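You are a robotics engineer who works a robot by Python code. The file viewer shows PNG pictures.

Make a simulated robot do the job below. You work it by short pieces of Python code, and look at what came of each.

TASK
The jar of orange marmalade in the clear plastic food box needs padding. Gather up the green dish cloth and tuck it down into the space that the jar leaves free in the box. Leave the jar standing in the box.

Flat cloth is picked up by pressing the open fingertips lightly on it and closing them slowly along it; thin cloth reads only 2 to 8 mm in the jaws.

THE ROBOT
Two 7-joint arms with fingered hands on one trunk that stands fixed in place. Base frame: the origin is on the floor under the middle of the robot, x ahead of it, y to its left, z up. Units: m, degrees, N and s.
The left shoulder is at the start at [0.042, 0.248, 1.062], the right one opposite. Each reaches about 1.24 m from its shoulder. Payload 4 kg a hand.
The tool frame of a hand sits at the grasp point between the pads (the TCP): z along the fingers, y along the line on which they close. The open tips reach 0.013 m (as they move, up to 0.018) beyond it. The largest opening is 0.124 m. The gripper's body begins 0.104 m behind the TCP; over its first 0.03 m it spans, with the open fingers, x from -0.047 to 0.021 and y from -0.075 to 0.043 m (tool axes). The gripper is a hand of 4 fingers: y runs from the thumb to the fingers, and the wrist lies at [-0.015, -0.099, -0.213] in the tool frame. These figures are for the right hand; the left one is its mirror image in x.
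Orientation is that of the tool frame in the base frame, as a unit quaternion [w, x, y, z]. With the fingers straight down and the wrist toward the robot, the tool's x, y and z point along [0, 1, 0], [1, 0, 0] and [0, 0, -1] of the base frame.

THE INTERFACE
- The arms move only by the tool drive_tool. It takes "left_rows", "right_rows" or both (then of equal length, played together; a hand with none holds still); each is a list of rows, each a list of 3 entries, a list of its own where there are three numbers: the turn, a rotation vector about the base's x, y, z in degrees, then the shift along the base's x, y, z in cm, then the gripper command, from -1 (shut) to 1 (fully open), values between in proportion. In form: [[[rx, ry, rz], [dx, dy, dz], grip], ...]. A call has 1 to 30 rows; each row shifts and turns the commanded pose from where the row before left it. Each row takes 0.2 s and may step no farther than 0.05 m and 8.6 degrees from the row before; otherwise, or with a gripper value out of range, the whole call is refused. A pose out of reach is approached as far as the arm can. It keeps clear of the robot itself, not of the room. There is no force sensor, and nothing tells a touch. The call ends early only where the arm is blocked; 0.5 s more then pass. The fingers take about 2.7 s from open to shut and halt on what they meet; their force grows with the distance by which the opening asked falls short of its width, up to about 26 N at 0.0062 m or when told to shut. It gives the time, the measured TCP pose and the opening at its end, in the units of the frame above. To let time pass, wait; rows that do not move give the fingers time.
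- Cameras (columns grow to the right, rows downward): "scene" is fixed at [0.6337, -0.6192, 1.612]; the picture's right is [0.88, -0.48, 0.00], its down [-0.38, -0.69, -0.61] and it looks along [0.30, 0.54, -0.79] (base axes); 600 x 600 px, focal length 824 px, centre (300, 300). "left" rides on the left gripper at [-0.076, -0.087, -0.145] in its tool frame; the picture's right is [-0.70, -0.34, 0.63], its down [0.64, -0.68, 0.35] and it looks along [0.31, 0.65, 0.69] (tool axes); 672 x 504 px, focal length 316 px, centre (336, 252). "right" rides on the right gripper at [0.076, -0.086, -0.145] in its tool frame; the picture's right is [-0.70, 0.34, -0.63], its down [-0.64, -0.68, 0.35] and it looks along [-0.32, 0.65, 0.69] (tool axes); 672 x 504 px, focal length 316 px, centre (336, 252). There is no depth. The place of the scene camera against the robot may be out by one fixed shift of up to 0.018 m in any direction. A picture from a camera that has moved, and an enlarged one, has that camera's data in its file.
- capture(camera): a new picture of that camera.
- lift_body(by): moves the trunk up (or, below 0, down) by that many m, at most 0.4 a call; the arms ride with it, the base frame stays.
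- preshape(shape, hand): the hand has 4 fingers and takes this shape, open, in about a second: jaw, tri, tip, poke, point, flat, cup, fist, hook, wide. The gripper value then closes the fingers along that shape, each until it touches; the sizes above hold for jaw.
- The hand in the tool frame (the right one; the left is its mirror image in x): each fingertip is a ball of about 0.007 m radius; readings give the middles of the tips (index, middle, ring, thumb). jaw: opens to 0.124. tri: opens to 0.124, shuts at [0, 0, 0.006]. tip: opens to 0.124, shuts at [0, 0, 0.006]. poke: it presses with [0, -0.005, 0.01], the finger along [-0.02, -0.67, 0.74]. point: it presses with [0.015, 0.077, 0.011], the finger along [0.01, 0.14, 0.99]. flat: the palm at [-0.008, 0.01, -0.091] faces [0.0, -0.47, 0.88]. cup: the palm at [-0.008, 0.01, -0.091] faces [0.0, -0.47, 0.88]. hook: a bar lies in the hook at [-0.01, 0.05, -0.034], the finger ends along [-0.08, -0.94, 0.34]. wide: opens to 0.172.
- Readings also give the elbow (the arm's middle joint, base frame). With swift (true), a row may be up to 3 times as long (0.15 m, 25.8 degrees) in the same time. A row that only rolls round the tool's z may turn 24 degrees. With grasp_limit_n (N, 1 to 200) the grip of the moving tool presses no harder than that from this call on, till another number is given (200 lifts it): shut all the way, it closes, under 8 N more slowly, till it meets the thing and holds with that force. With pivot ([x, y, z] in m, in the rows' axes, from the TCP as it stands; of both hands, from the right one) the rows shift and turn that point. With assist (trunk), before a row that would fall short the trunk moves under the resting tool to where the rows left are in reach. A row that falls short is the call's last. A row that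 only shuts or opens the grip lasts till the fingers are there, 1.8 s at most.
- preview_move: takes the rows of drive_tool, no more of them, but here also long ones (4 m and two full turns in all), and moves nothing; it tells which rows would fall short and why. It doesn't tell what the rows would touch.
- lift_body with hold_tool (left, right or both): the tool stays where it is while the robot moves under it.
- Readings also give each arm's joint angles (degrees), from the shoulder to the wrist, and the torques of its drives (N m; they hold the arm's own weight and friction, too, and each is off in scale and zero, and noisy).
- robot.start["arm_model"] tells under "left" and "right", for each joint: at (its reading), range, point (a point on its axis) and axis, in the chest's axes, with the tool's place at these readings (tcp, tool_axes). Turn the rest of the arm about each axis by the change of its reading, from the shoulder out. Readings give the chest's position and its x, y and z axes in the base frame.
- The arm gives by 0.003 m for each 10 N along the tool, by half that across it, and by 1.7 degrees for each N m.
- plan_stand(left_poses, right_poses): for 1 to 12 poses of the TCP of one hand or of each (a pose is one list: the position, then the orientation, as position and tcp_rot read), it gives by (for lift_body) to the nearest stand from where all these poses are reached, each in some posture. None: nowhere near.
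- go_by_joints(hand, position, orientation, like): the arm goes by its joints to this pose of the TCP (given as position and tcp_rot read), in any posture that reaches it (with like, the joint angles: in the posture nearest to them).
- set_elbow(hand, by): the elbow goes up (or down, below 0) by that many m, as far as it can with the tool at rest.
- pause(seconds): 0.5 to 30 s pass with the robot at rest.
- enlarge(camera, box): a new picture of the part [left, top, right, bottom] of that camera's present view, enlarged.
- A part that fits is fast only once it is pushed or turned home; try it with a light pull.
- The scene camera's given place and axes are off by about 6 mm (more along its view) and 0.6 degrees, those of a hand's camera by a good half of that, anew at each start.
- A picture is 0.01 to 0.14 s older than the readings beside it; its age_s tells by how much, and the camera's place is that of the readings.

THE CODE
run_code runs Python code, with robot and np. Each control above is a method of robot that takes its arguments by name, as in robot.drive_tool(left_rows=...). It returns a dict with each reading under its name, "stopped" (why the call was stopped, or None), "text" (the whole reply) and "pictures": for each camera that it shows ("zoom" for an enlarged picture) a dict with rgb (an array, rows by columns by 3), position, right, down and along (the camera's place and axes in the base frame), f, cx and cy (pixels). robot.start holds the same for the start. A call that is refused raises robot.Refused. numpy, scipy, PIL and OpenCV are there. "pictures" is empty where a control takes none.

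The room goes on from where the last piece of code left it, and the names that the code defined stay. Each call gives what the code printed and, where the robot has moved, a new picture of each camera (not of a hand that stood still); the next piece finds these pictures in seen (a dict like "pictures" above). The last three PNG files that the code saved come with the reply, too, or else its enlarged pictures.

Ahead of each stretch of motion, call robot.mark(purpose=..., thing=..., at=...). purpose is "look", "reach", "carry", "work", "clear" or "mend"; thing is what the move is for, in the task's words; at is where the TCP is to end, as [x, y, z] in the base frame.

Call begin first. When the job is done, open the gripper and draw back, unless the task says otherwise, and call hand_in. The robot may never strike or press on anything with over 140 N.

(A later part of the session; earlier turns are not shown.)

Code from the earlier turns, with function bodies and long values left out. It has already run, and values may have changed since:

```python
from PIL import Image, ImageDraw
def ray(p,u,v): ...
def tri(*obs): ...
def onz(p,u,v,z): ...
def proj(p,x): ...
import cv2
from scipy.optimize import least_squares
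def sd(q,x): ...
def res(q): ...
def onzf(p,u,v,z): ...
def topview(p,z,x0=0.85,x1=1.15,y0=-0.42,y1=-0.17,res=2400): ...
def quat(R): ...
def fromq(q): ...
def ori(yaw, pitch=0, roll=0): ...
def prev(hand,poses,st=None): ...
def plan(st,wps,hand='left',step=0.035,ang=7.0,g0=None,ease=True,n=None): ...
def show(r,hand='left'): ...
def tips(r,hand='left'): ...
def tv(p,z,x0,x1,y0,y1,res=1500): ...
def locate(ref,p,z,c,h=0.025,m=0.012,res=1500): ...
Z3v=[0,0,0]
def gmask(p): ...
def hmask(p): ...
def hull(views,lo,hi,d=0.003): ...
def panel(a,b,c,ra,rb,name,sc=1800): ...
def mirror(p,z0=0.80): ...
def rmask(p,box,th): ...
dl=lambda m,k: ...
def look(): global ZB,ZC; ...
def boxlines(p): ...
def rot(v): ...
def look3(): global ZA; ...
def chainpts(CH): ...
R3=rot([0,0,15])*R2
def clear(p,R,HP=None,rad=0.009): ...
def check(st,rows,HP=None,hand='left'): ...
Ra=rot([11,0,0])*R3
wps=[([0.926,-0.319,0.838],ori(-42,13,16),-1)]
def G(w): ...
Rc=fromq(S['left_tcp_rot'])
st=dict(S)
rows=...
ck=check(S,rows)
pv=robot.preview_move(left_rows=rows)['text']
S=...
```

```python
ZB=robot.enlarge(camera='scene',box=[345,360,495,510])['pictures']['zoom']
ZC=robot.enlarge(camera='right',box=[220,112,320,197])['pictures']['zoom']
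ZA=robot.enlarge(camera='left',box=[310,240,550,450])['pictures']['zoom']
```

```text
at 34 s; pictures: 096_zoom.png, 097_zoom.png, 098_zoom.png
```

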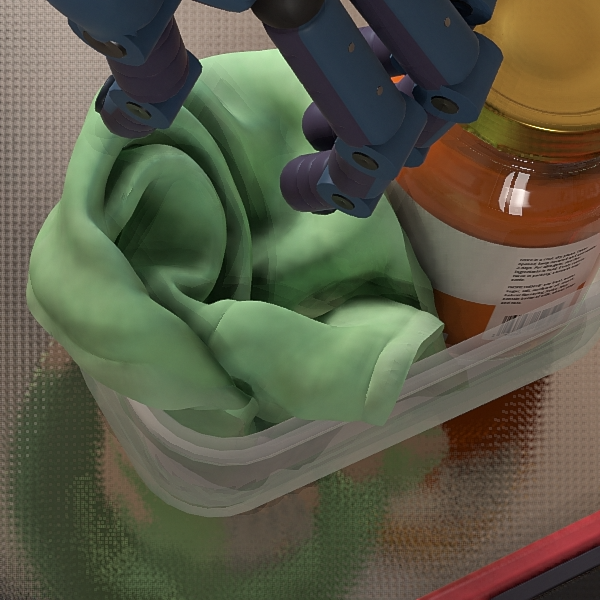

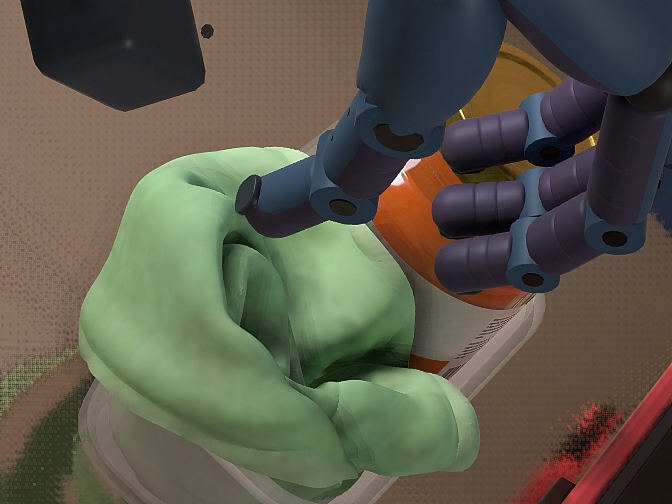

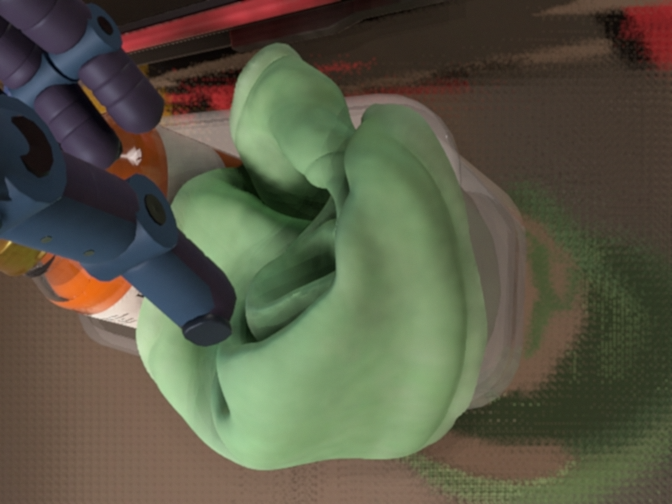

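```python
F={'tube end near':[(ZB,385,422),(ZC,468,468),(ZA,280,45)],'tube end far':[(ZB,443,325),(ZC,448,382),(ZA,234,120)],'tube base':[(ZB,215,303),(ZC,338,383),(ZA,312,172)],
'collar right end':[(ZB,255,405),(ZC,358,475),(ZA,368,105)],'collar outer':[(ZB,28,290),(ZC,82,345),(ZA,440,440)],'collar left top':[(ZB,100,92),(ZC,150,175),(ZA,255,465)],'dent':[(ZB,140,75),(ZC,195,180),(ZA,222,400)],
'collar inner':[(ZB,105,235),(ZC,228,310),(ZA,338,290)],'inner loop':[(ZB,140,152),(ZC,232,247),(ZA,255,325)],'far left':[(ZB,270,50),(ZC,290,150),(ZA,140,340)],'jar side':[(ZB,400,235),(ZC,412,290),(ZA,178,195)]}
for k,o in F.items():
    x,e=tri(*o);print(k,x,e)
rimS=[(ZB,140,420),(ZB,165,448),(ZB,210,466),(ZB,260,460),(ZB,400,398),(ZB,500,355),(ZB,585,315)]
rimR=[(ZC,545,300),(ZC,535,335),(ZC,480,400),(ZC,320,135),(ZC,385,490)]
rimL=[(ZA,390,95),(ZA,430,108),(ZA,200,115),(ZA,88,335),(ZA,130,355)]
for nm,rr_ in (('S',rimS),('S+R',rimS+rimR),('all',rimS+rimR+rimL)):
    r=least_squares(lambda q:[sd([*q,0.0804,0.0453,0.026],onzf(p,u,v,0.865)) for p,u,v in rr_],[0.96,-0.315,0]);print(nm,r.x,np.round(r.fun,4))
print('lid',onz(seen['scene'],330+413/2.727,290+217/2.727,0.9227))
```

```text
tube end near [ 0.9274 -0.3687  0.8877] [0.0011, 0.0032, 0.003]
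tube end far [ 0.958  -0.3505  0.8769] [0.0015, 0.0014, 0.0001]
tube base [ 0.9059 -0.3251  0.8954] [0.0009, 0.0021, 0.0014]
collar right end [ 0.9035 -0.3475  0.8784] [0.0024, 0.0026, 0.0008]
collar outer [ 0.89   -0.2718  0.8495] [0.0089, 0.0023, 0.0068]
collar left top [ 0.9156 -0.2556  0.8926] [0.0022, 0.001, 0.0013]
dent [ 0.9205 -0.2648  0.9017] [0.002, 0.0021, 0.002]
collar inner [ 0.8924 -0.2948  0.8984] [0.0019, 0.0014, 0.0007]
inner loop [ 0.9088 -0.2836  0.9043] [0.0002, 0.002, 0.0019]
far left [ 0.9529 -0.2752  0.9041] [0.0017, 0.0012, 0.0012]
jar side [ 0.9628 -0.3244  0.8877] [0.0036, 0.0009, 0.004]
S [ 0.96386211 -0.31242815 -0.05891107] [-0.0006  0.0004  0.0005 -0.0004 -0.0003  0.0003 -0.0001]
S+R [ 0.96477474 -0.31440457 -0.0776203 ] [-0.      0.0006  0.0002 -0.0012 -0.0019 -0.0018 -0.0027  0.0007  0.0006
  0.003  -0.0008  0.0021]
all [ 0.96480268 -0.31448275 -0.07321998] [ 0.0001  0.0006  0.     -0.0015 -0.002  -0.0019 -0.0026  0.0007  0.0008
  0.003  -0.0009  0.0019  0.001   0.     -0.0013 -0.0003 -0.0006]
lid [ 1.0077 -0.3128  0.9227]
at 34 s; pictures: none, as the robot has not moved
```

```python
BOX=[0.9645,-0.3138,-0.068,0.0804,0.0453,0.026];JAR=np.array([1.0075,-0.3135])
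def clear(p,R,HP=None,rad=0.009):
    HP=globals()['HP'] if HP is None else HP
    W=np.array(p)+R.apply(HP)
    rj=np.linalg.norm(W[:,:2]-JAR,axis=1)
    dj=np.minimum(np.hypot(np.maximum(rj-0.035,0),np.maximum(W[:,2]-0.9,0)),np.hypot(np.maximum(rj-0.03,0),np.maximum(W[:,2]-0.922,0)))-rad
    c,s_=np.cos(BOX[2]),np.sin(BOX[2]);l=(W[:,:2]-BOX[:2])@np.array([[c,-s_],[s_,c]])
    e=np.abs(l)-[BOX[3]-BOX[5],BOX[4]-BOX[5]]
    s=np.linalg.norm(np.maximum(e,0),axis=1)+np.minimum(e.max(1),0)-BOX[5];mid=-0.003-np.maximum(0.865-W[:,2],0)*0.11
    db=np.hypot(np.maximum(np.abs(s-mid)-0.003,0),np.maximum(W[:,2]-0.865,0))-rad
    return round(float(dj.min()),4),round(float(db.min()),4)
def rimpts(a=0.0804,b=0.0453,r=0.026,z=0.865):
    pts=[];c,s_=np.cos(BOX[2]),np.sin(BOX[2])
    for sx,sy,t0 in ((1,1,0),(-1,1,90),(-1,-1,180),(1,-1,270)):
        for t in np.radians(np.linspace(t0,t0+90,6)):
            u,v=sx*(a-r)+r*np.cos(t),sy*(b-r)+r*np.sin(t);pts.append([BOX[0]+c*u-s_*v,BOX[1]+s_*u+c*v,z])
    return np.array(pts)
def slices(ps,zs,x0=0.84,x1=1.0,y0=-0.39,y1=-0.23,res=2400):
    out=[]
    for z in zs:
        ms=[]
        for p in ps:
            im=cv2.GaussianBlur(p['rgb'],(0,0),1).astype(float);g=(im[...,1]>im[...,0]*1.12)&(im[...,1]>im[...,2]*1.12)
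            q=dict(p);q['rgb']=np.dstack([g*255]*3).astype('u1');ms.append(topview(q,z,x0,x1,y0,y1,res)[...,2])
        im=np.dstack(ms).copy();im=(im*0.8).astype('u1')
        rp=rimpts();cv2.polylines(im,[np.int32(np.c_[(y1-rp[:,1])*res,(x1-rp[:,0])*res])],True,(255,128,0),2)
        for x in np.arange(x0,x1,0.02): cv2.putText(im,'%.2f'%x,(2,int((x1-x)*res)+4),0,0.35,(255,255,0))
        for y in np.arange(-0.38,y1,0.02): cv2.putText(im,'%d'%round(y*100),(int((y1-y)*res)-12,12),0,0.35,(255,255,0))
        cv2.putText(im,'z %.3f'%z,(150,30),0,0.5,(255,255,255));out.append(im)
    Image.fromarray(np.hstack(out)).save('sl.png')
slices([ZB,ZC,ZA],[0.865,0.88,0.895,0.905])
```

```text
at 34 s; pictures: sl.png
```

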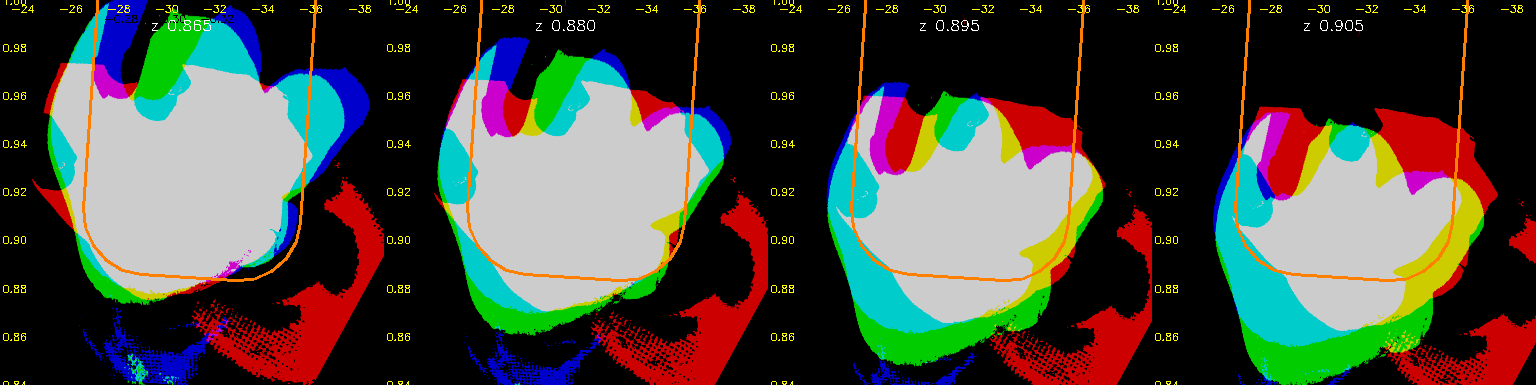

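```python
Rg=ori(-48,4,4)
wps=[([0.903,-0.29,0.925],ori(-50,7,6),G(0.066)),([0.902,-0.289,0.885],Rg,G(0.066))]
rows=plan(S,wps,step=0.01,ang=4,g0=G(0.055))
pv=robot.preview_move(left_rows=rows)['text'];print(len(rows),pv)
if pv.startswith('every row'):
    robot.mark(purpose='reach',thing='green dish cloth',at=[0.902,-0.289,0.885])
    S=robot.drive_tool(left_rows=rows);show(S);print(tips(S))
    def look4():
        global ZA,ZB,ZC
        ZB=robot.enlarge(camera='scene',box=[335,335,525,525])['pictures']['zoom']
        ZC=robot.enlarge(camera='right',box=[205,105,335,215])['pictures']['zoom']
        ZA=robot.enlarge(camera='left',box=[260,210,560,470])['pictures']['zoom']
    look4()
```

```text
8 every row is in reach
left fingertips at the last pose, as now bent (base frame): [[0.912, -0.312, 0.88], [0.925, -0.3, 0.881], [0.937, -0.29, 0.887], [0.886, -0.27, 0.875]]
stopped None t 35.8
position [0.9012, -0.2886, 0.8837]
tcp_rot [0.02, 0.933, 0.357, 0.046]
width 0.0654
fingertips [[-0.008, 0.04, 0.005], [0.0093, 0.0394, 0.0052], [0.0258, 0.0398, -0.0003], [0.0001, -0.0416, 0.0059]]
joint angles [99.0, -0.5, -86.0, 61.6, 73.0, -54.7, 16.9]
joint torques [49.77, 0.96, 17.03, 2.38, -0.45, 0.18, 0.49]
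elbow [0.5612, 0.2052, 1.0684]
chest [0.0073, -0.0052, 1.0673] right [0.6027, -0.3955, 1.1389]
[[ 0.9223 -0.3237  0.881 ]
 [ 0.9348 -0.3117  0.882 ]
 [ 0.9467 -0.301   0.8886]
 [ 0.8742 -0.2576  0.8749]]
at 36 s; pictures: scene, left, 101_zoom.png, 102_zoom.png, 103_zoom.png
```

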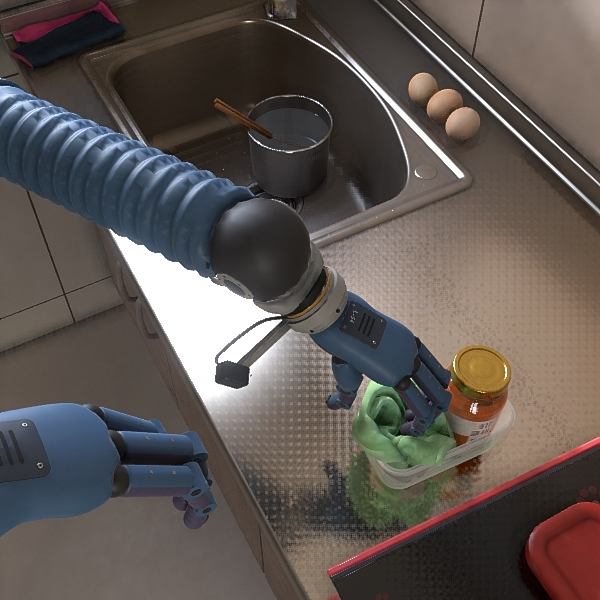

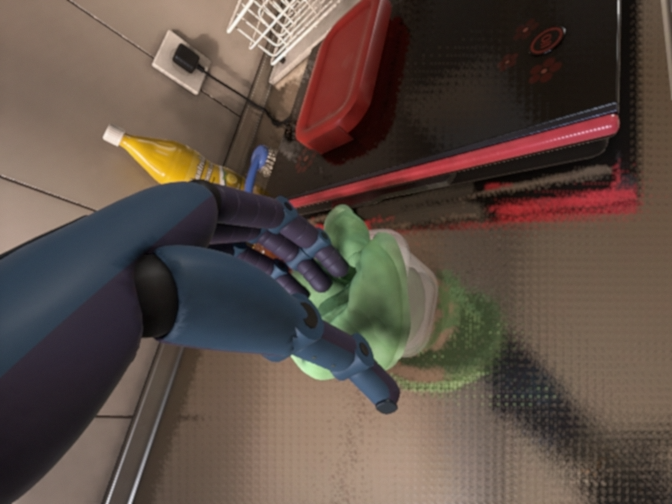

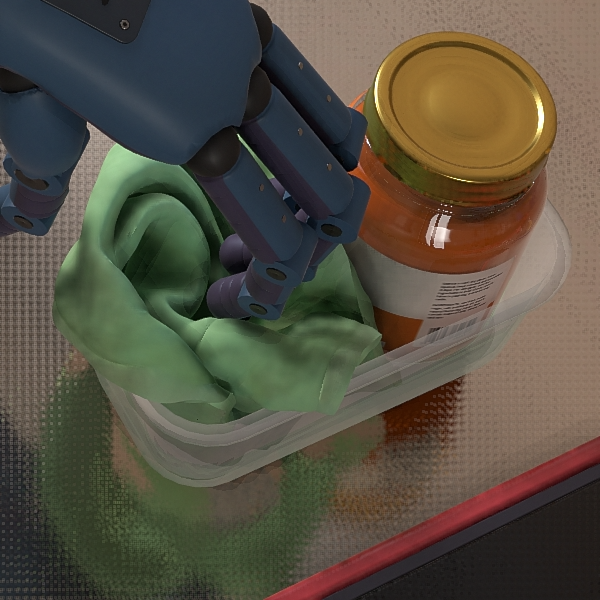

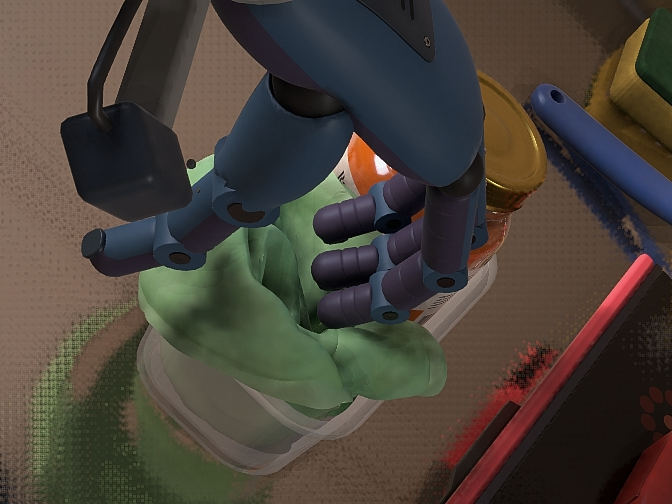

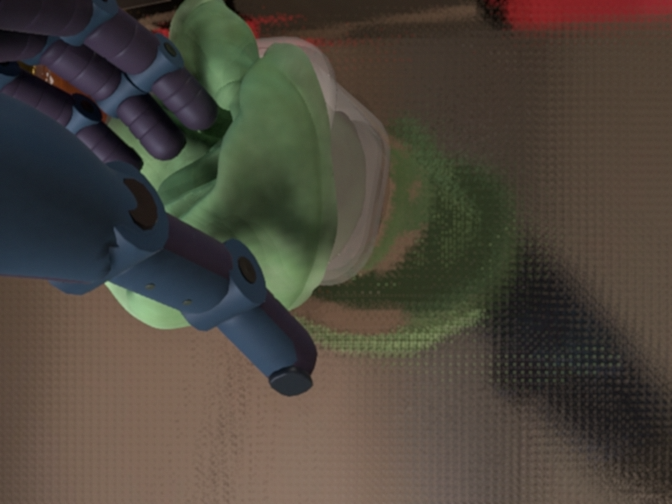

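```python
n=10
gs=np.linspace(G(0.058),-1,n)
dz=[0.15,0.15,0.05]+[0]*(n-3)
rows=[[Z3v,[0.135,-0.17,dz[i]],float(gs[i])] for i in range(n)]+[[Z3v,Z3v,-1]]
robot.mark(purpose='work',thing='green dish cloth',at=[0.915,-0.306,0.887])
S=robot.drive_tool(left_rows=rows);show(S);print(tips(S))
look4()
```

```text
stopped None t 38.5
position [0.9164, -0.3057, 0.8873]
tcp_rot [0.02, 0.933, 0.357, 0.047]
width 0.0036
fingertips [[-0.0078, 0.008, 0.0052], [0.0079, 0.0094, 0.0062], [0.0243, 0.0045, 0.0015], [0.0004, -0.0121, 0.0073]]
joint angles [99.4, -3.7, -85.8, 55.8, 74.9, -54.1, 13.8]
joint torques [50.41, 1.76, 15.09, 2.63, -0.65, 0.26, 0.56]
elbow [0.5594, 0.1793, 1.0696]
chest [0.0087, -0.0044, 1.0656] right [0.6029, -0.3955, 1.1388]
[[ 0.9165 -0.3169  0.8821]
 [ 0.9291 -0.3074  0.8824]
 [ 0.9375 -0.2928  0.8879]
 [ 0.9094 -0.2965  0.8792]]
at 39 s; pictures: scene, left, 106_zoom.png, 107_zoom.png, 108_zoom.png
```

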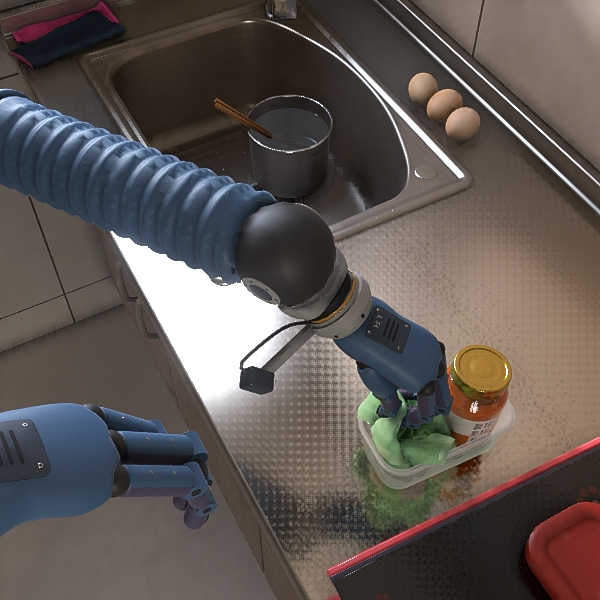

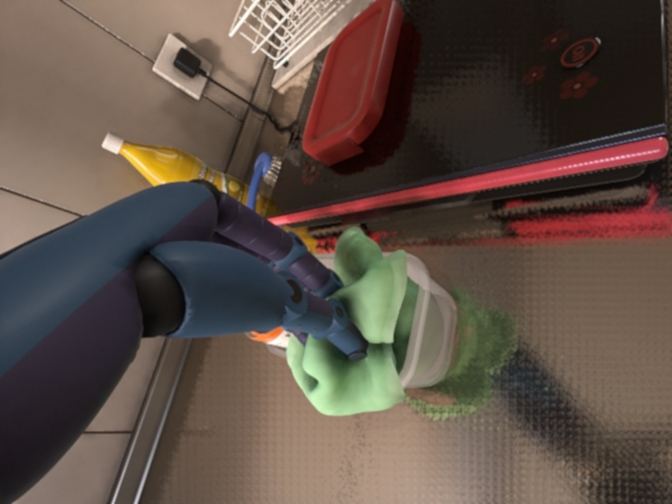

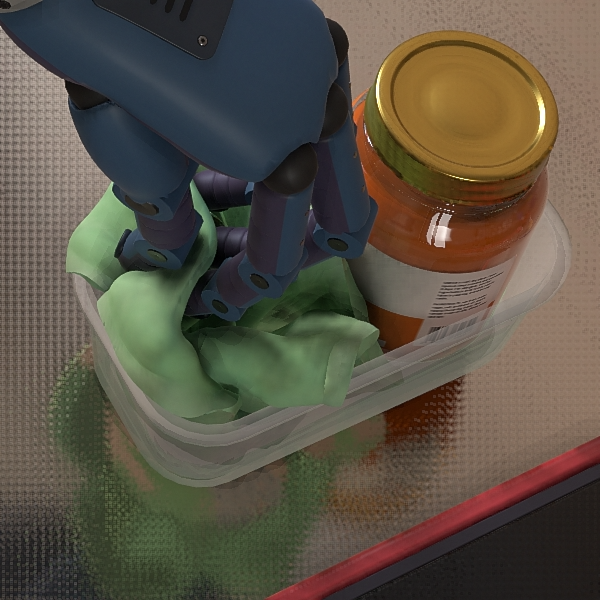

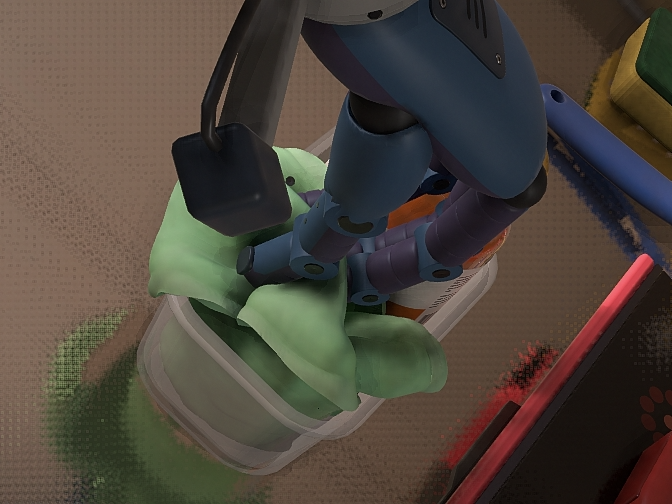

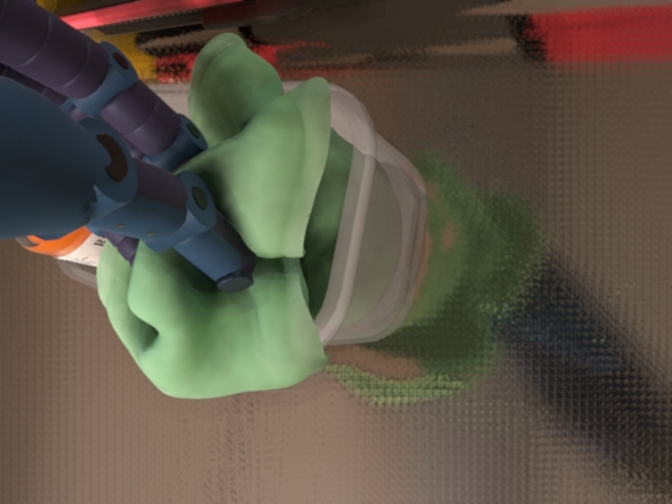

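```python
def bestpose(zt,yaws,pits=(6,12,18,24),rols=(0,6,12,18),HP=None):
  for yaw in yaws:
    best=[]
    for pit in pits:
      for rol in rols:
        R=ori(yaw,pit,rol)
        for x in np.arange(0.91,0.945,0.003):
          for y in np.arange(-0.33,-0.295,0.003):
            best.append((min(clear([x,y,zt],R,HP)),yaw,pit,rol,round(float(x),3),round(float(y),3)))
    best.sort(reverse=True);print(zt,best[:3])
bestpose(0.836,(-50,-60,-70))
wps=[([0.922,-0.328,0.886],ori(-52,8,6),-1),([0.923,-0.323,0.868],ori(-57,12,8),-1),([0.924,-0.314,0.838],ori(-60,14,9),-1)]
rows=plan(S,wps,step=0.008,ang=3)
ck=check(S,rows);print(ck)
pv=robot.preview_move(left_rows=rows)['text'];print(len(rows),pv)
if pv.startswith('every row') and np.min(ck)>0.003:
    robot.mark(purpose='work',thing='green dish cloth',at=[0.924,-0.314,0.838])
    S=robot.drive_tool(left_rows=rows);show(S)
    look4()
```

```text
0.836 [(0.0062, -50, 12, 6, 0.922, -0.315), (0.0061, -50, 18, 6, 0.925, -0.315), (0.006, -50, 18, 12, 0.928, -0.315)]
0.836 [(0.0076, -60, 12, 6, 0.922, -0.312), (0.0074, -60, 18, 6, 0.925, -0.315), (0.0074, -60, 12, 6, 0.922, -0.309)]
0.836 [(0.0095, -70, 24, 0, 0.922, -0.315), (0.0092, -70, 12, 6, 0.922, -0.306), (0.0089, -70, 12, 6, 0.922, -0.309)]
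[(0.0116, 0.0123), (0.0106, 0.0138), (0.0105, 0.0154), (0.0107, 0.0129), (0.0102, 0.01), (0.01, 0.0081), (0.0094, 0.0069), (0.009, 0.006), (0.0088, 0.0064), (0.0086, 0.0069), (0.0086, 0.0072)]
11 every row is in reach
left fingertips at the last pose, as now bent (base frame): [[0.926, -0.322, 0.833], [0.937, -0.317, 0.836], [0.945, -0.302, 0.842], [0.925, -0.305, 0.83]]
stopped None t 41.6
position [0.9218, -0.3154, 0.8416]
tcp_rot [0.097, 0.954, 0.264, 0.108]
width 0.0001
fingertips [[-0.0103, 0.0045, 0.0053], [0.0101, 0.0079, 0.0053], [0.0255, 0.0, 0.0004], [0.0028, -0.0068, 0.0064]]
joint angles [93.9, -0.4, -85.7, 60.5, 71.8, -40.3, 3.8]
joint torques [44.84, 0.56, 11.78, 2.59, -0.28, -0.63, 0.31]
elbow [0.5603, 0.2095, 1.0205]
chest [0.0069, -0.0046, 1.0668] right [0.6026, -0.3955, 1.1388]
at 42 s; pictures: scene, left, 112_zoom.png, 113_zoom.png, 114_zoom.png
```

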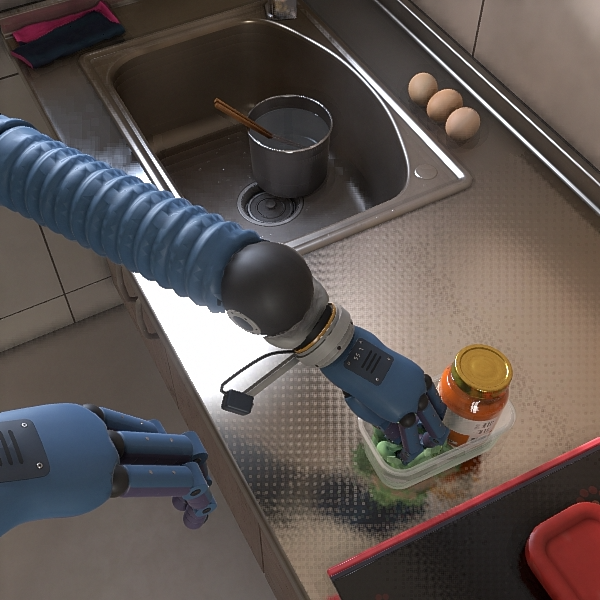

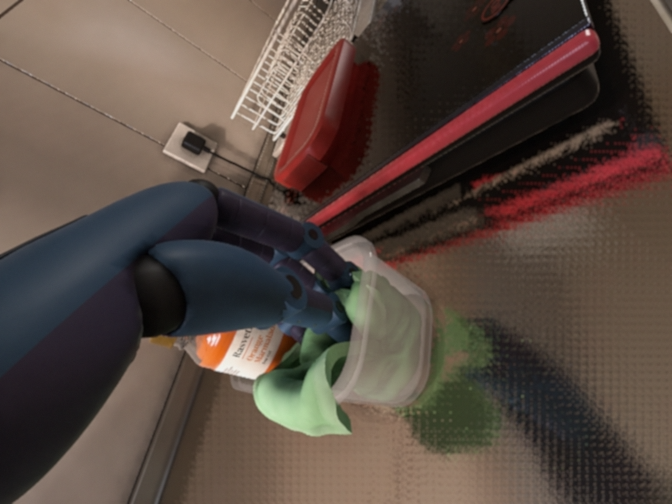

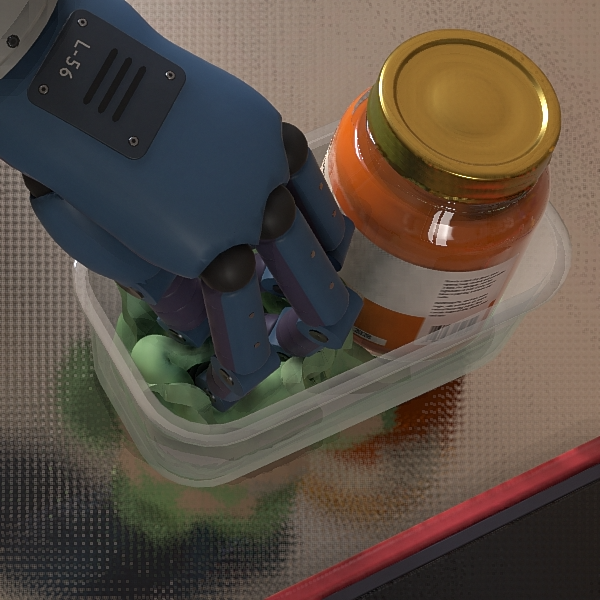

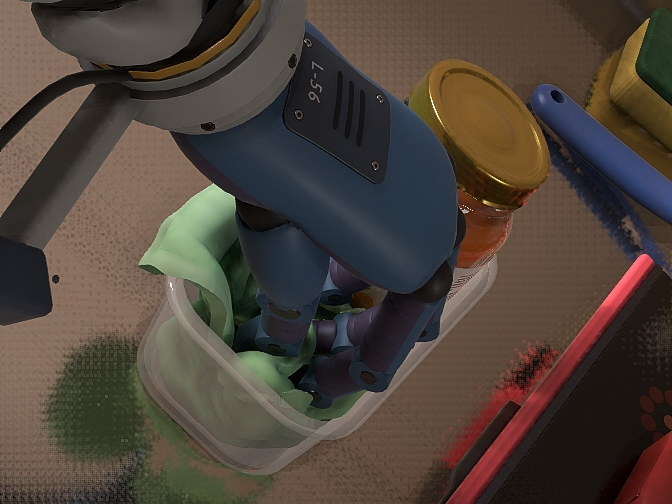

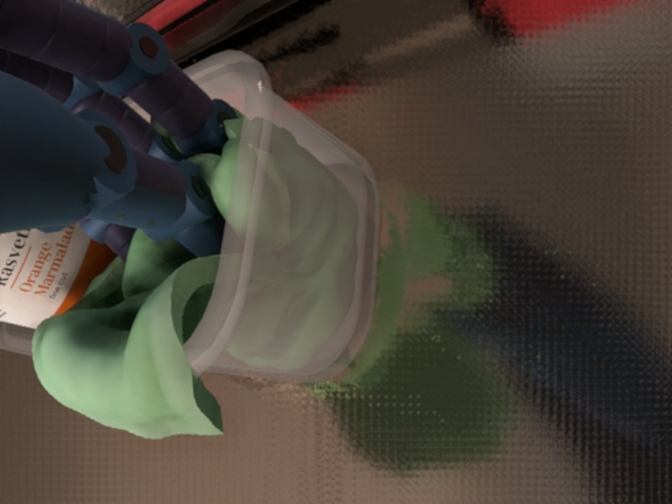

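```python
Rc=fromq(S['left_tcp_rot'])
rows=[[Z3v,[0,0.05,0.15],G(0.01)],[Z3v,[0,0.05,0.25],G(0.014)],[Z3v,[0,0.05,0.3],G(0.014)]]
st=dict(S);st['left_position']=np.array(S['left_position'])+np.sum([r[1] for r in rows],0)/100
rows+=plan(st,[([0.919,-0.312,0.88],Rc,G(0.016)),([0.917,-0.302,0.918],ori(-66,11,7),G(0.03)),([0.917,-0.288,0.93],ori(-72,8,5),G(0.05))],step=0.011,ang=4,g0=G(0.014))
ck=check(S,rows);print(ck)
pv=robot.preview_move(left_rows=rows)['text'];print(len(rows),pv)
if pv.startswith('every row'):
    robot.mark(purpose='reach',thing='green dish cloth',at=[0.917,-0.288,0.93])
    S=robot.drive_tool(left_rows=rows);show(S)
    look4()
```

```text
[(0.0109, 0.0074), (0.0109, 0.0083), (0.0108, 0.0096), (0.0114, 0.0103), (0.012, 0.0108), (0.0128, 0.0116), (0.0136, 0.0126), (0.0186, 0.0183), (0.0203, 0.0282), (0.0236, 0.0369), (0.0265, 0.0417), (0.0289, 0.0444), (0.0308, 0.0466)]
13 every row is in reach
left fingertips at the last pose, as now bent (base frame): [[0.91, -0.294, 0.921], [0.931, -0.292, 0.922], [0.943, -0.278, 0.927], [0.92, -0.28, 0.92]]
stopped None t 44.7
position [0.9178, -0.2871, 0.9262]
tcp_rot [0.062, 0.984, 0.161, 0.052]
width 0.0486
fingertips [[-0.0078, 0.0307, 0.0045], [0.0085, 0.0313, 0.0043], [0.0255, 0.031, -0.0001], [0.0003, -0.0318, 0.0081]]
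joint angles [98.7, -1.0, -80.0, 53.7, 94.5, -53.6, -21.8]
joint torques [52.17, -0.23, 15.52, 3.69, -0.16, 0.19, 0.5]
elbow [0.5618, 0.2012, 1.0683]
chest [0.0087, -0.0046, 1.067] right [0.6029, -0.3955, 1.1386]
at 45 s; pictures: scene, left, 118_zoom.png, 119_zoom.png, 120_zoom.png
```

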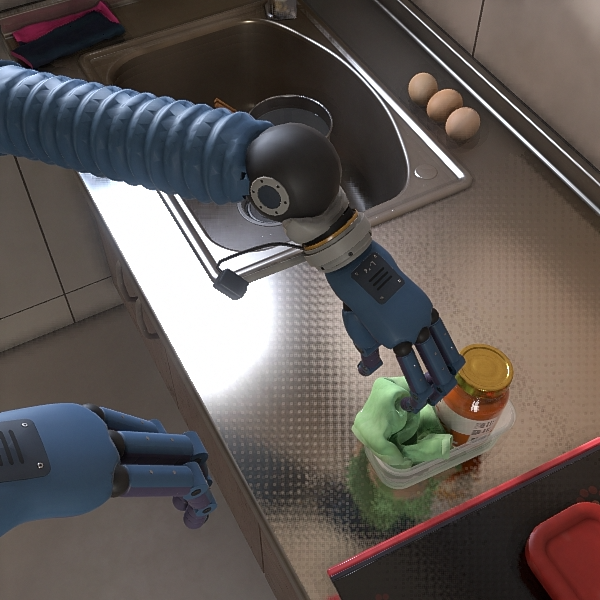

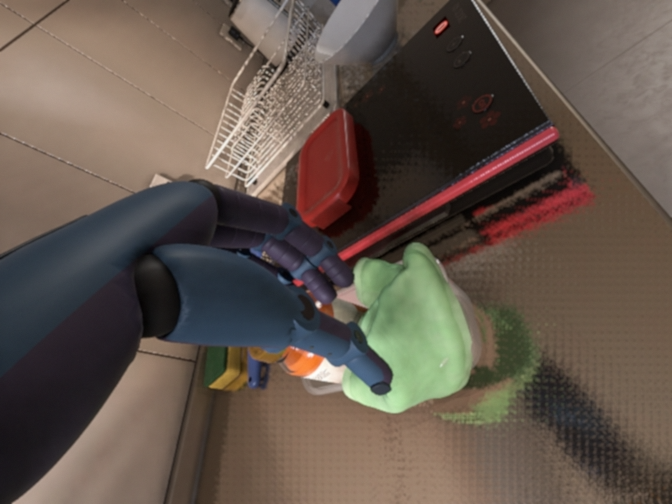

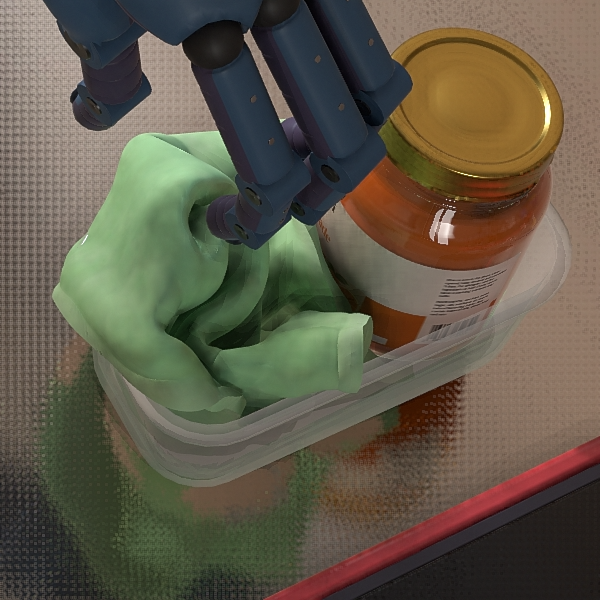

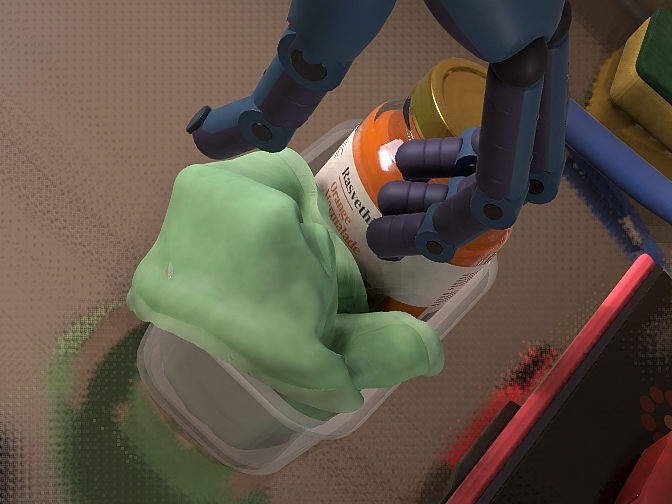

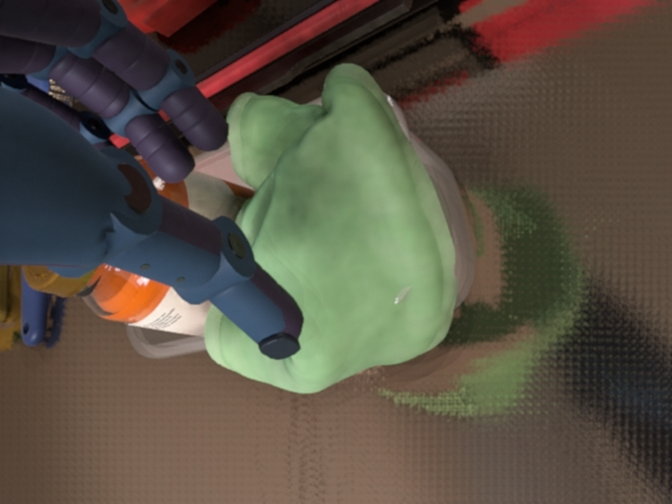

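```python
ZB=robot.enlarge(camera='scene',box=[345,368,470,493])['pictures']['zoom']
ZC=robot.enlarge(camera='right',box=[222,125,306,200])['pictures']['zoom']
ZA=robot.enlarge(camera='left',box=[320,230,550,435])['pictures']['zoom']
```

```text
at 45 s; pictures: 122_zoom.png, 123_zoom.png, 124_zoom.png
```

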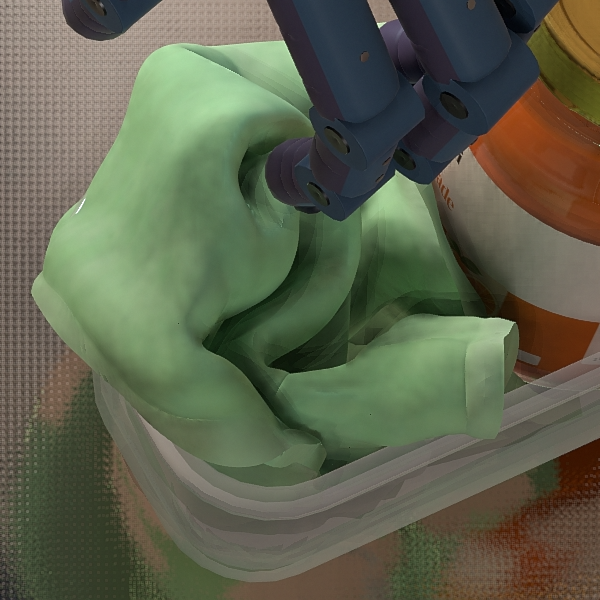

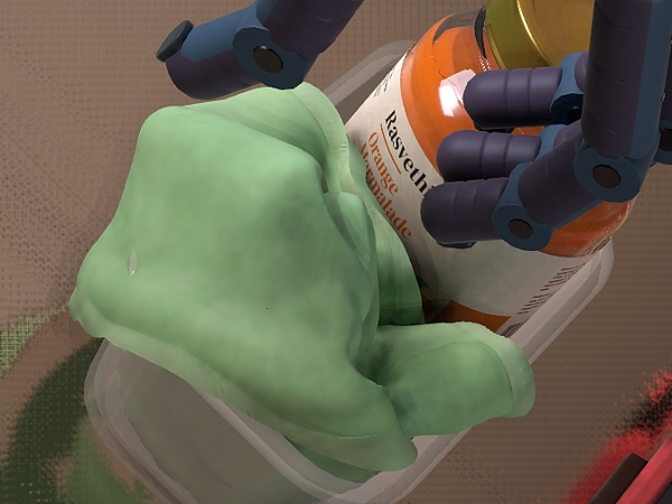

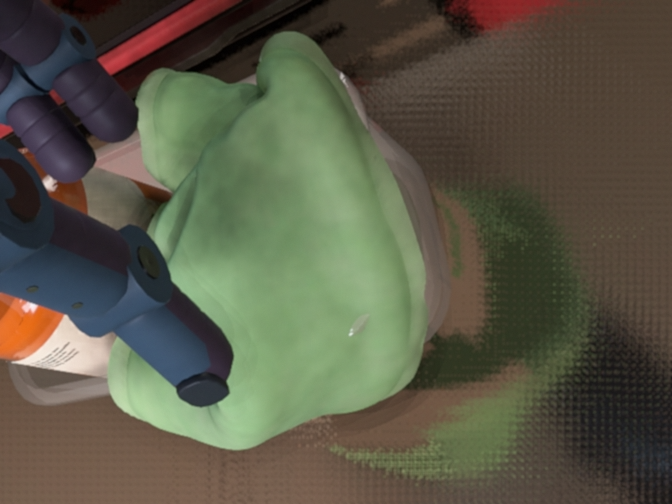

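```python
F={'rim spot':[(ZB,80,207),(ZC,133,263),(ZA,359,326)],'peak':[(ZB,160,48),(ZC,155,112),(ZA,240,447)],'hem corner':[(ZB,33,287),(ZC,70,305),(ZA,420,365)],
'hem right end':[(ZB,325,452),(ZC,415,462),(ZA,282,34)],'tube end':[(ZB,510,322),(ZC,510,340),(ZA,142,130)],'tube end2':[(ZB,497,437),(ZC,530,412),(ZA,155,72)],
'crease':[(ZB,203,343),(ZC,355,365),(ZA,252,105)],'inner dent':[(ZB,245,165),(ZC,322,185),(ZA,165,262)],'far hem top':[(ZC,305,85),(ZA,113,385)]}
for k,o in F.items():
    x,e=tri(*o);print(k,x,e)
rimS=[(ZB,165,458),(ZB,205,502),(ZB,260,520),(ZB,320,510),(ZB,450,452),(ZB,590,390)]
rimR=[(ZC,612,245),(ZC,605,285),(ZC,520,385),(ZC,385,46),(ZC,345,75),(ZC,420,485),(ZC,250,455)]
r=least_squares(lambda q:[sd([*q,0.0804,0.0453,0.026],onzf(p,u,v,0.865)) for p,u,v in rimS+rimR],[0.96,-0.315,0]);print(r.x,np.round(r.fun,4))
zl=robot.enlarge(camera='scene',box=[335,335,525,525])['pictures']['zoom']
print('lid',onz(zl,474,102,0.9227))
slices([ZB,ZC,ZA],[0.865,0.88,0.895,0.905])
```

```text
rim spot [ 0.8989 -0.2706  0.8658] [0.0012, 0.0018, 0.0013]
peak [ 0.9333 -0.2482  0.8743] [0.0013, 0.0023, 0.0024]
hem corner [ 0.8948 -0.2662  0.8386] [0.0059, 0.0013, 0.0048]
hem right end [ 0.9001 -0.3522  0.8821] [0.0066, 0.0024, 0.0043]
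tube end [ 0.955  -0.3471  0.8826] [0.0037, 0.0044, 0.0016]
tube end2 [ 0.9413 -0.3647  0.8825] [0.0023, 0.0032, 0.0039]
crease [ 0.8957 -0.3238  0.8968] [0.0027, 0.0028, 0.0043]
inner dent [ 0.9274 -0.2906  0.8998] [0.0052, 0.0011, 0.0055]
far hem top [ 0.9783 -0.2693  0.8757] [0.0009, 0.0009]
[ 0.96296403 -0.31440298 -0.08932362] [-0.0024 -0.0012 -0.0009 -0.001  -0.0018 -0.0025  0.0014 -0.0003  0.0028
  0.0003 -0.0003  0.0036  0.0049]
lid [ 1.0125 -0.3124  0.9227]
at 45 s; pictures: sl.png
```

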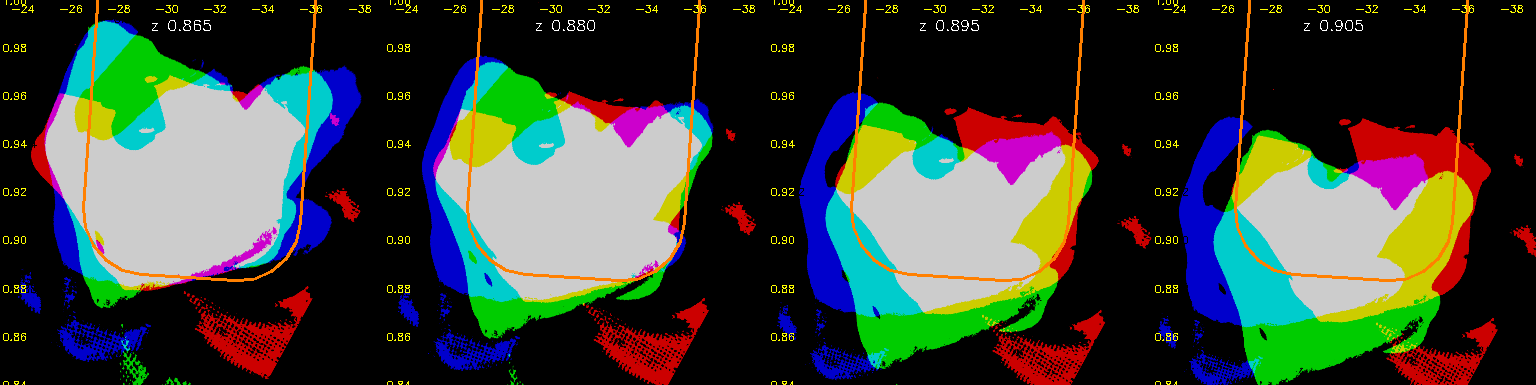

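```python
BOX=[0.9635,-0.3138,-0.075,0.0804,0.0453,0.026];JAR=np.array([1.010,-0.3135])
Rg=ori(-72,-2,3)
wps=[([0.917,-0.286,0.91],ori(-72,3,4),G(0.072)),([0.917,-0.286,0.88],Rg,G(0.072))]
rows=plan(S,wps,step=0.009,ang=3,g0=G(0.062))
pv=robot.preview_move(left_rows=rows)['text'];print(len(rows),pv)
if pv.startswith('every row'):
    robot.mark(purpose='reach',thing='green dish cloth',at=[0.917,-0.286,0.88])
    S=robot.drive_tool(left_rows=rows);show(S);print(tips(S))
    look4()
```

```text
7 every row is in reach
left fingertips at the last pose, as now bent (base frame): [[0.92, -0.317, 0.874], [0.936, -0.312, 0.874], [0.952, -0.308, 0.88], [0.908, -0.255, 0.874]]
stopped None t 46.6
position [0.9175, -0.2857, 0.8802]
tcp_rot [-0.019, 0.988, 0.154, 0.021]
width 0.0707
fingertips [[-0.0078, 0.0433, 0.0053], [0.0096, 0.0427, 0.0059], [0.0258, 0.0434, 0.0006], [0.0002, -0.044, 0.0045]]
joint angles [99.3, -6.4, -84.1, 44.1, 97.9, -60.6, -25.5]
joint torques [51.19, 0.81, 11.75, 3.58, -0.15, 0.21, 0.47]
elbow [0.5542, 0.1516, 1.0701]
chest [0.0089, -0.0049, 1.0667] right [0.6028, -0.3955, 1.1388]
[[ 0.9235 -0.329   0.8732]
 [ 0.9399 -0.3232  0.8734]
 [ 0.9553 -0.3192  0.8795]
 [ 0.9044 -0.2436  0.8771]]
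at 47 s; pictures: scene, left, 128_zoom.png, 129_zoom.png, 130_zoom.png
```

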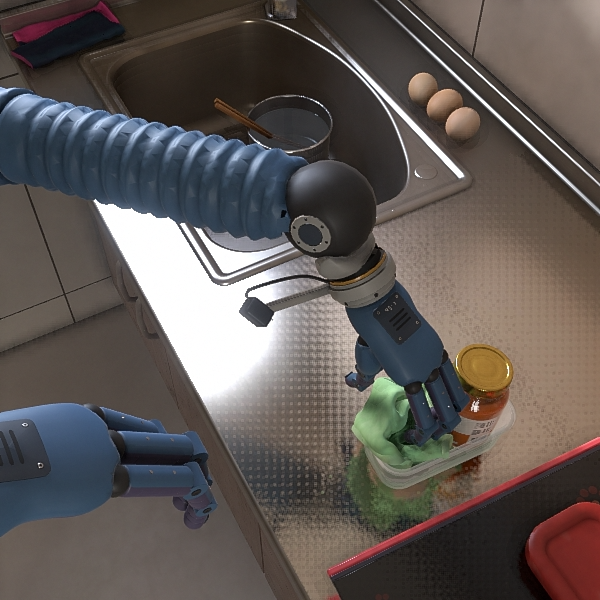

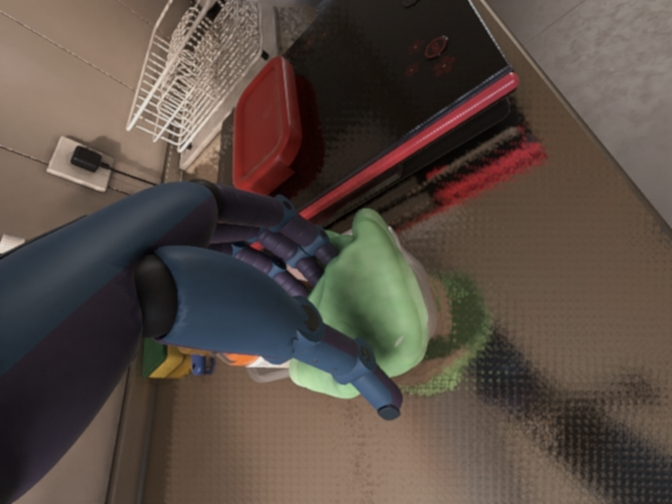

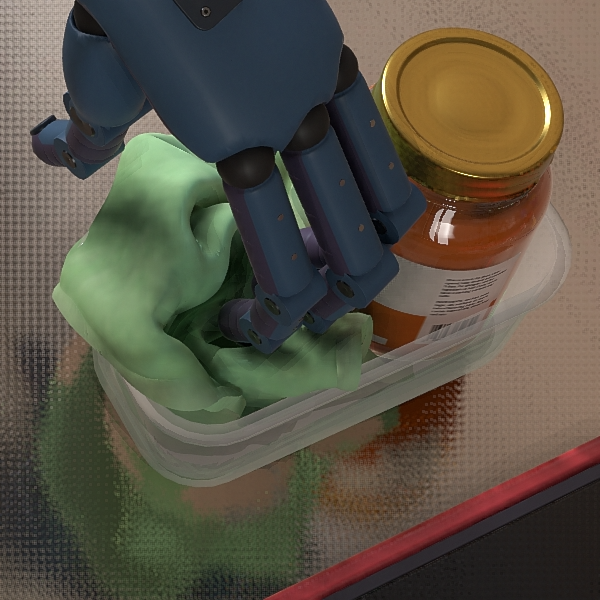

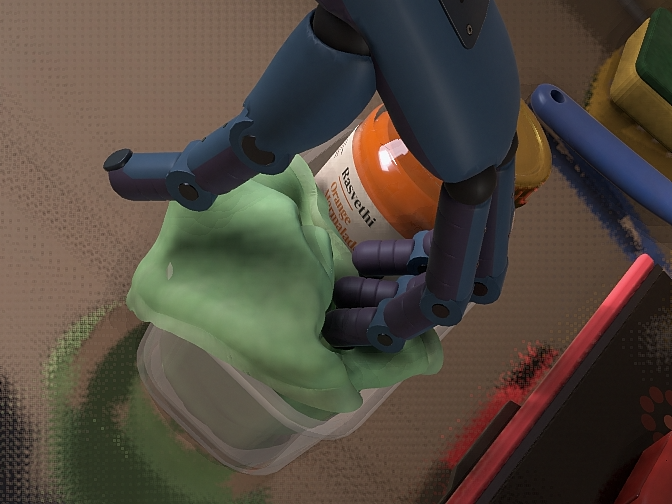

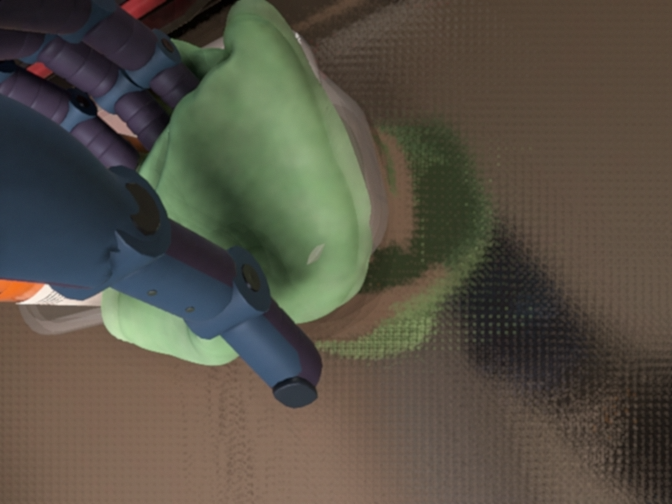

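```python
n=10
gs=np.linspace(G(0.064),-1,n)
dz=[-0.2,-0.1]+[0]*(n-2)
rows=[[Z3v,[0.02,-0.06,dz[i]],float(gs[i])] for i in range(n)]+[[Z3v,Z3v,-1]]
st=dict(S);st['left_position']=np.array(S['left_position'])+np.sum([r[1] for r in rows],0)/100
rows+=plan(st,[([0.924,-0.308,0.888],ori(-70,3,4),-1),([0.931,-0.331,0.893],ori(-66,10,6),-1)],step=0.009,ang=3)
print(check(S,rows)[-8:])
pv=robot.preview_move(left_rows=rows)['text'];print(len(rows),pv)
if pv.startswith('every row'):
    robot.mark(purpose='work',thing='green dish cloth',at=[0.931,-0.331,0.893])
    S=robot.drive_tool(left_rows=rows);show(S);print(tips(S))
    look4()
```

```text
[(0.0124, 0.0003), (0.012, 0.0042), (0.0114, 0.01), (0.0105, 0.0177), (0.0103, 0.0245), (0.0105, 0.022), (0.0104, 0.0193), (0.0105, 0.0176)]
18 every row is in reach
left fingertips at the last pose, as now bent (base frame): [[0.942, -0.373, 0.894], [0.957, -0.366, 0.896], [0.972, -0.359, 0.903], [0.914, -0.292, 0.88]]
stopped None t 52.0
position [0.9314, -0.3294, 0.8922]
tcp_rot [0.073, 0.973, 0.21, 0.068]
width 0.0036
fingertips [[-0.0082, 0.0097, 0.005], [0.0087, 0.0101, 0.0049], [0.0259, 0.0049, 0.0003], [0.0013, -0.007, 0.0071]]
joint angles [99.1, -5.3, -85.7, 49.3, 92.4, -46.1, -15.0]
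joint torques [51.49, 0.96, 13.83, 2.36, -0.16, 0.42, 0.49]
elbow [0.5566, 0.1632, 1.0655]
chest [0.0086, -0.0059, 1.0659] right [0.6029, -0.3957, 1.1387]
[[ 0.9287 -0.3421  0.8881]
 [ 0.9441 -0.3354  0.89  ]
 [ 0.9568 -0.323   0.8954]
 [ 0.9309 -0.3234  0.8842]]
at 52 s; pictures: scene, left, 134_zoom.png, 135_zoom.png, 136_zoom.png
```

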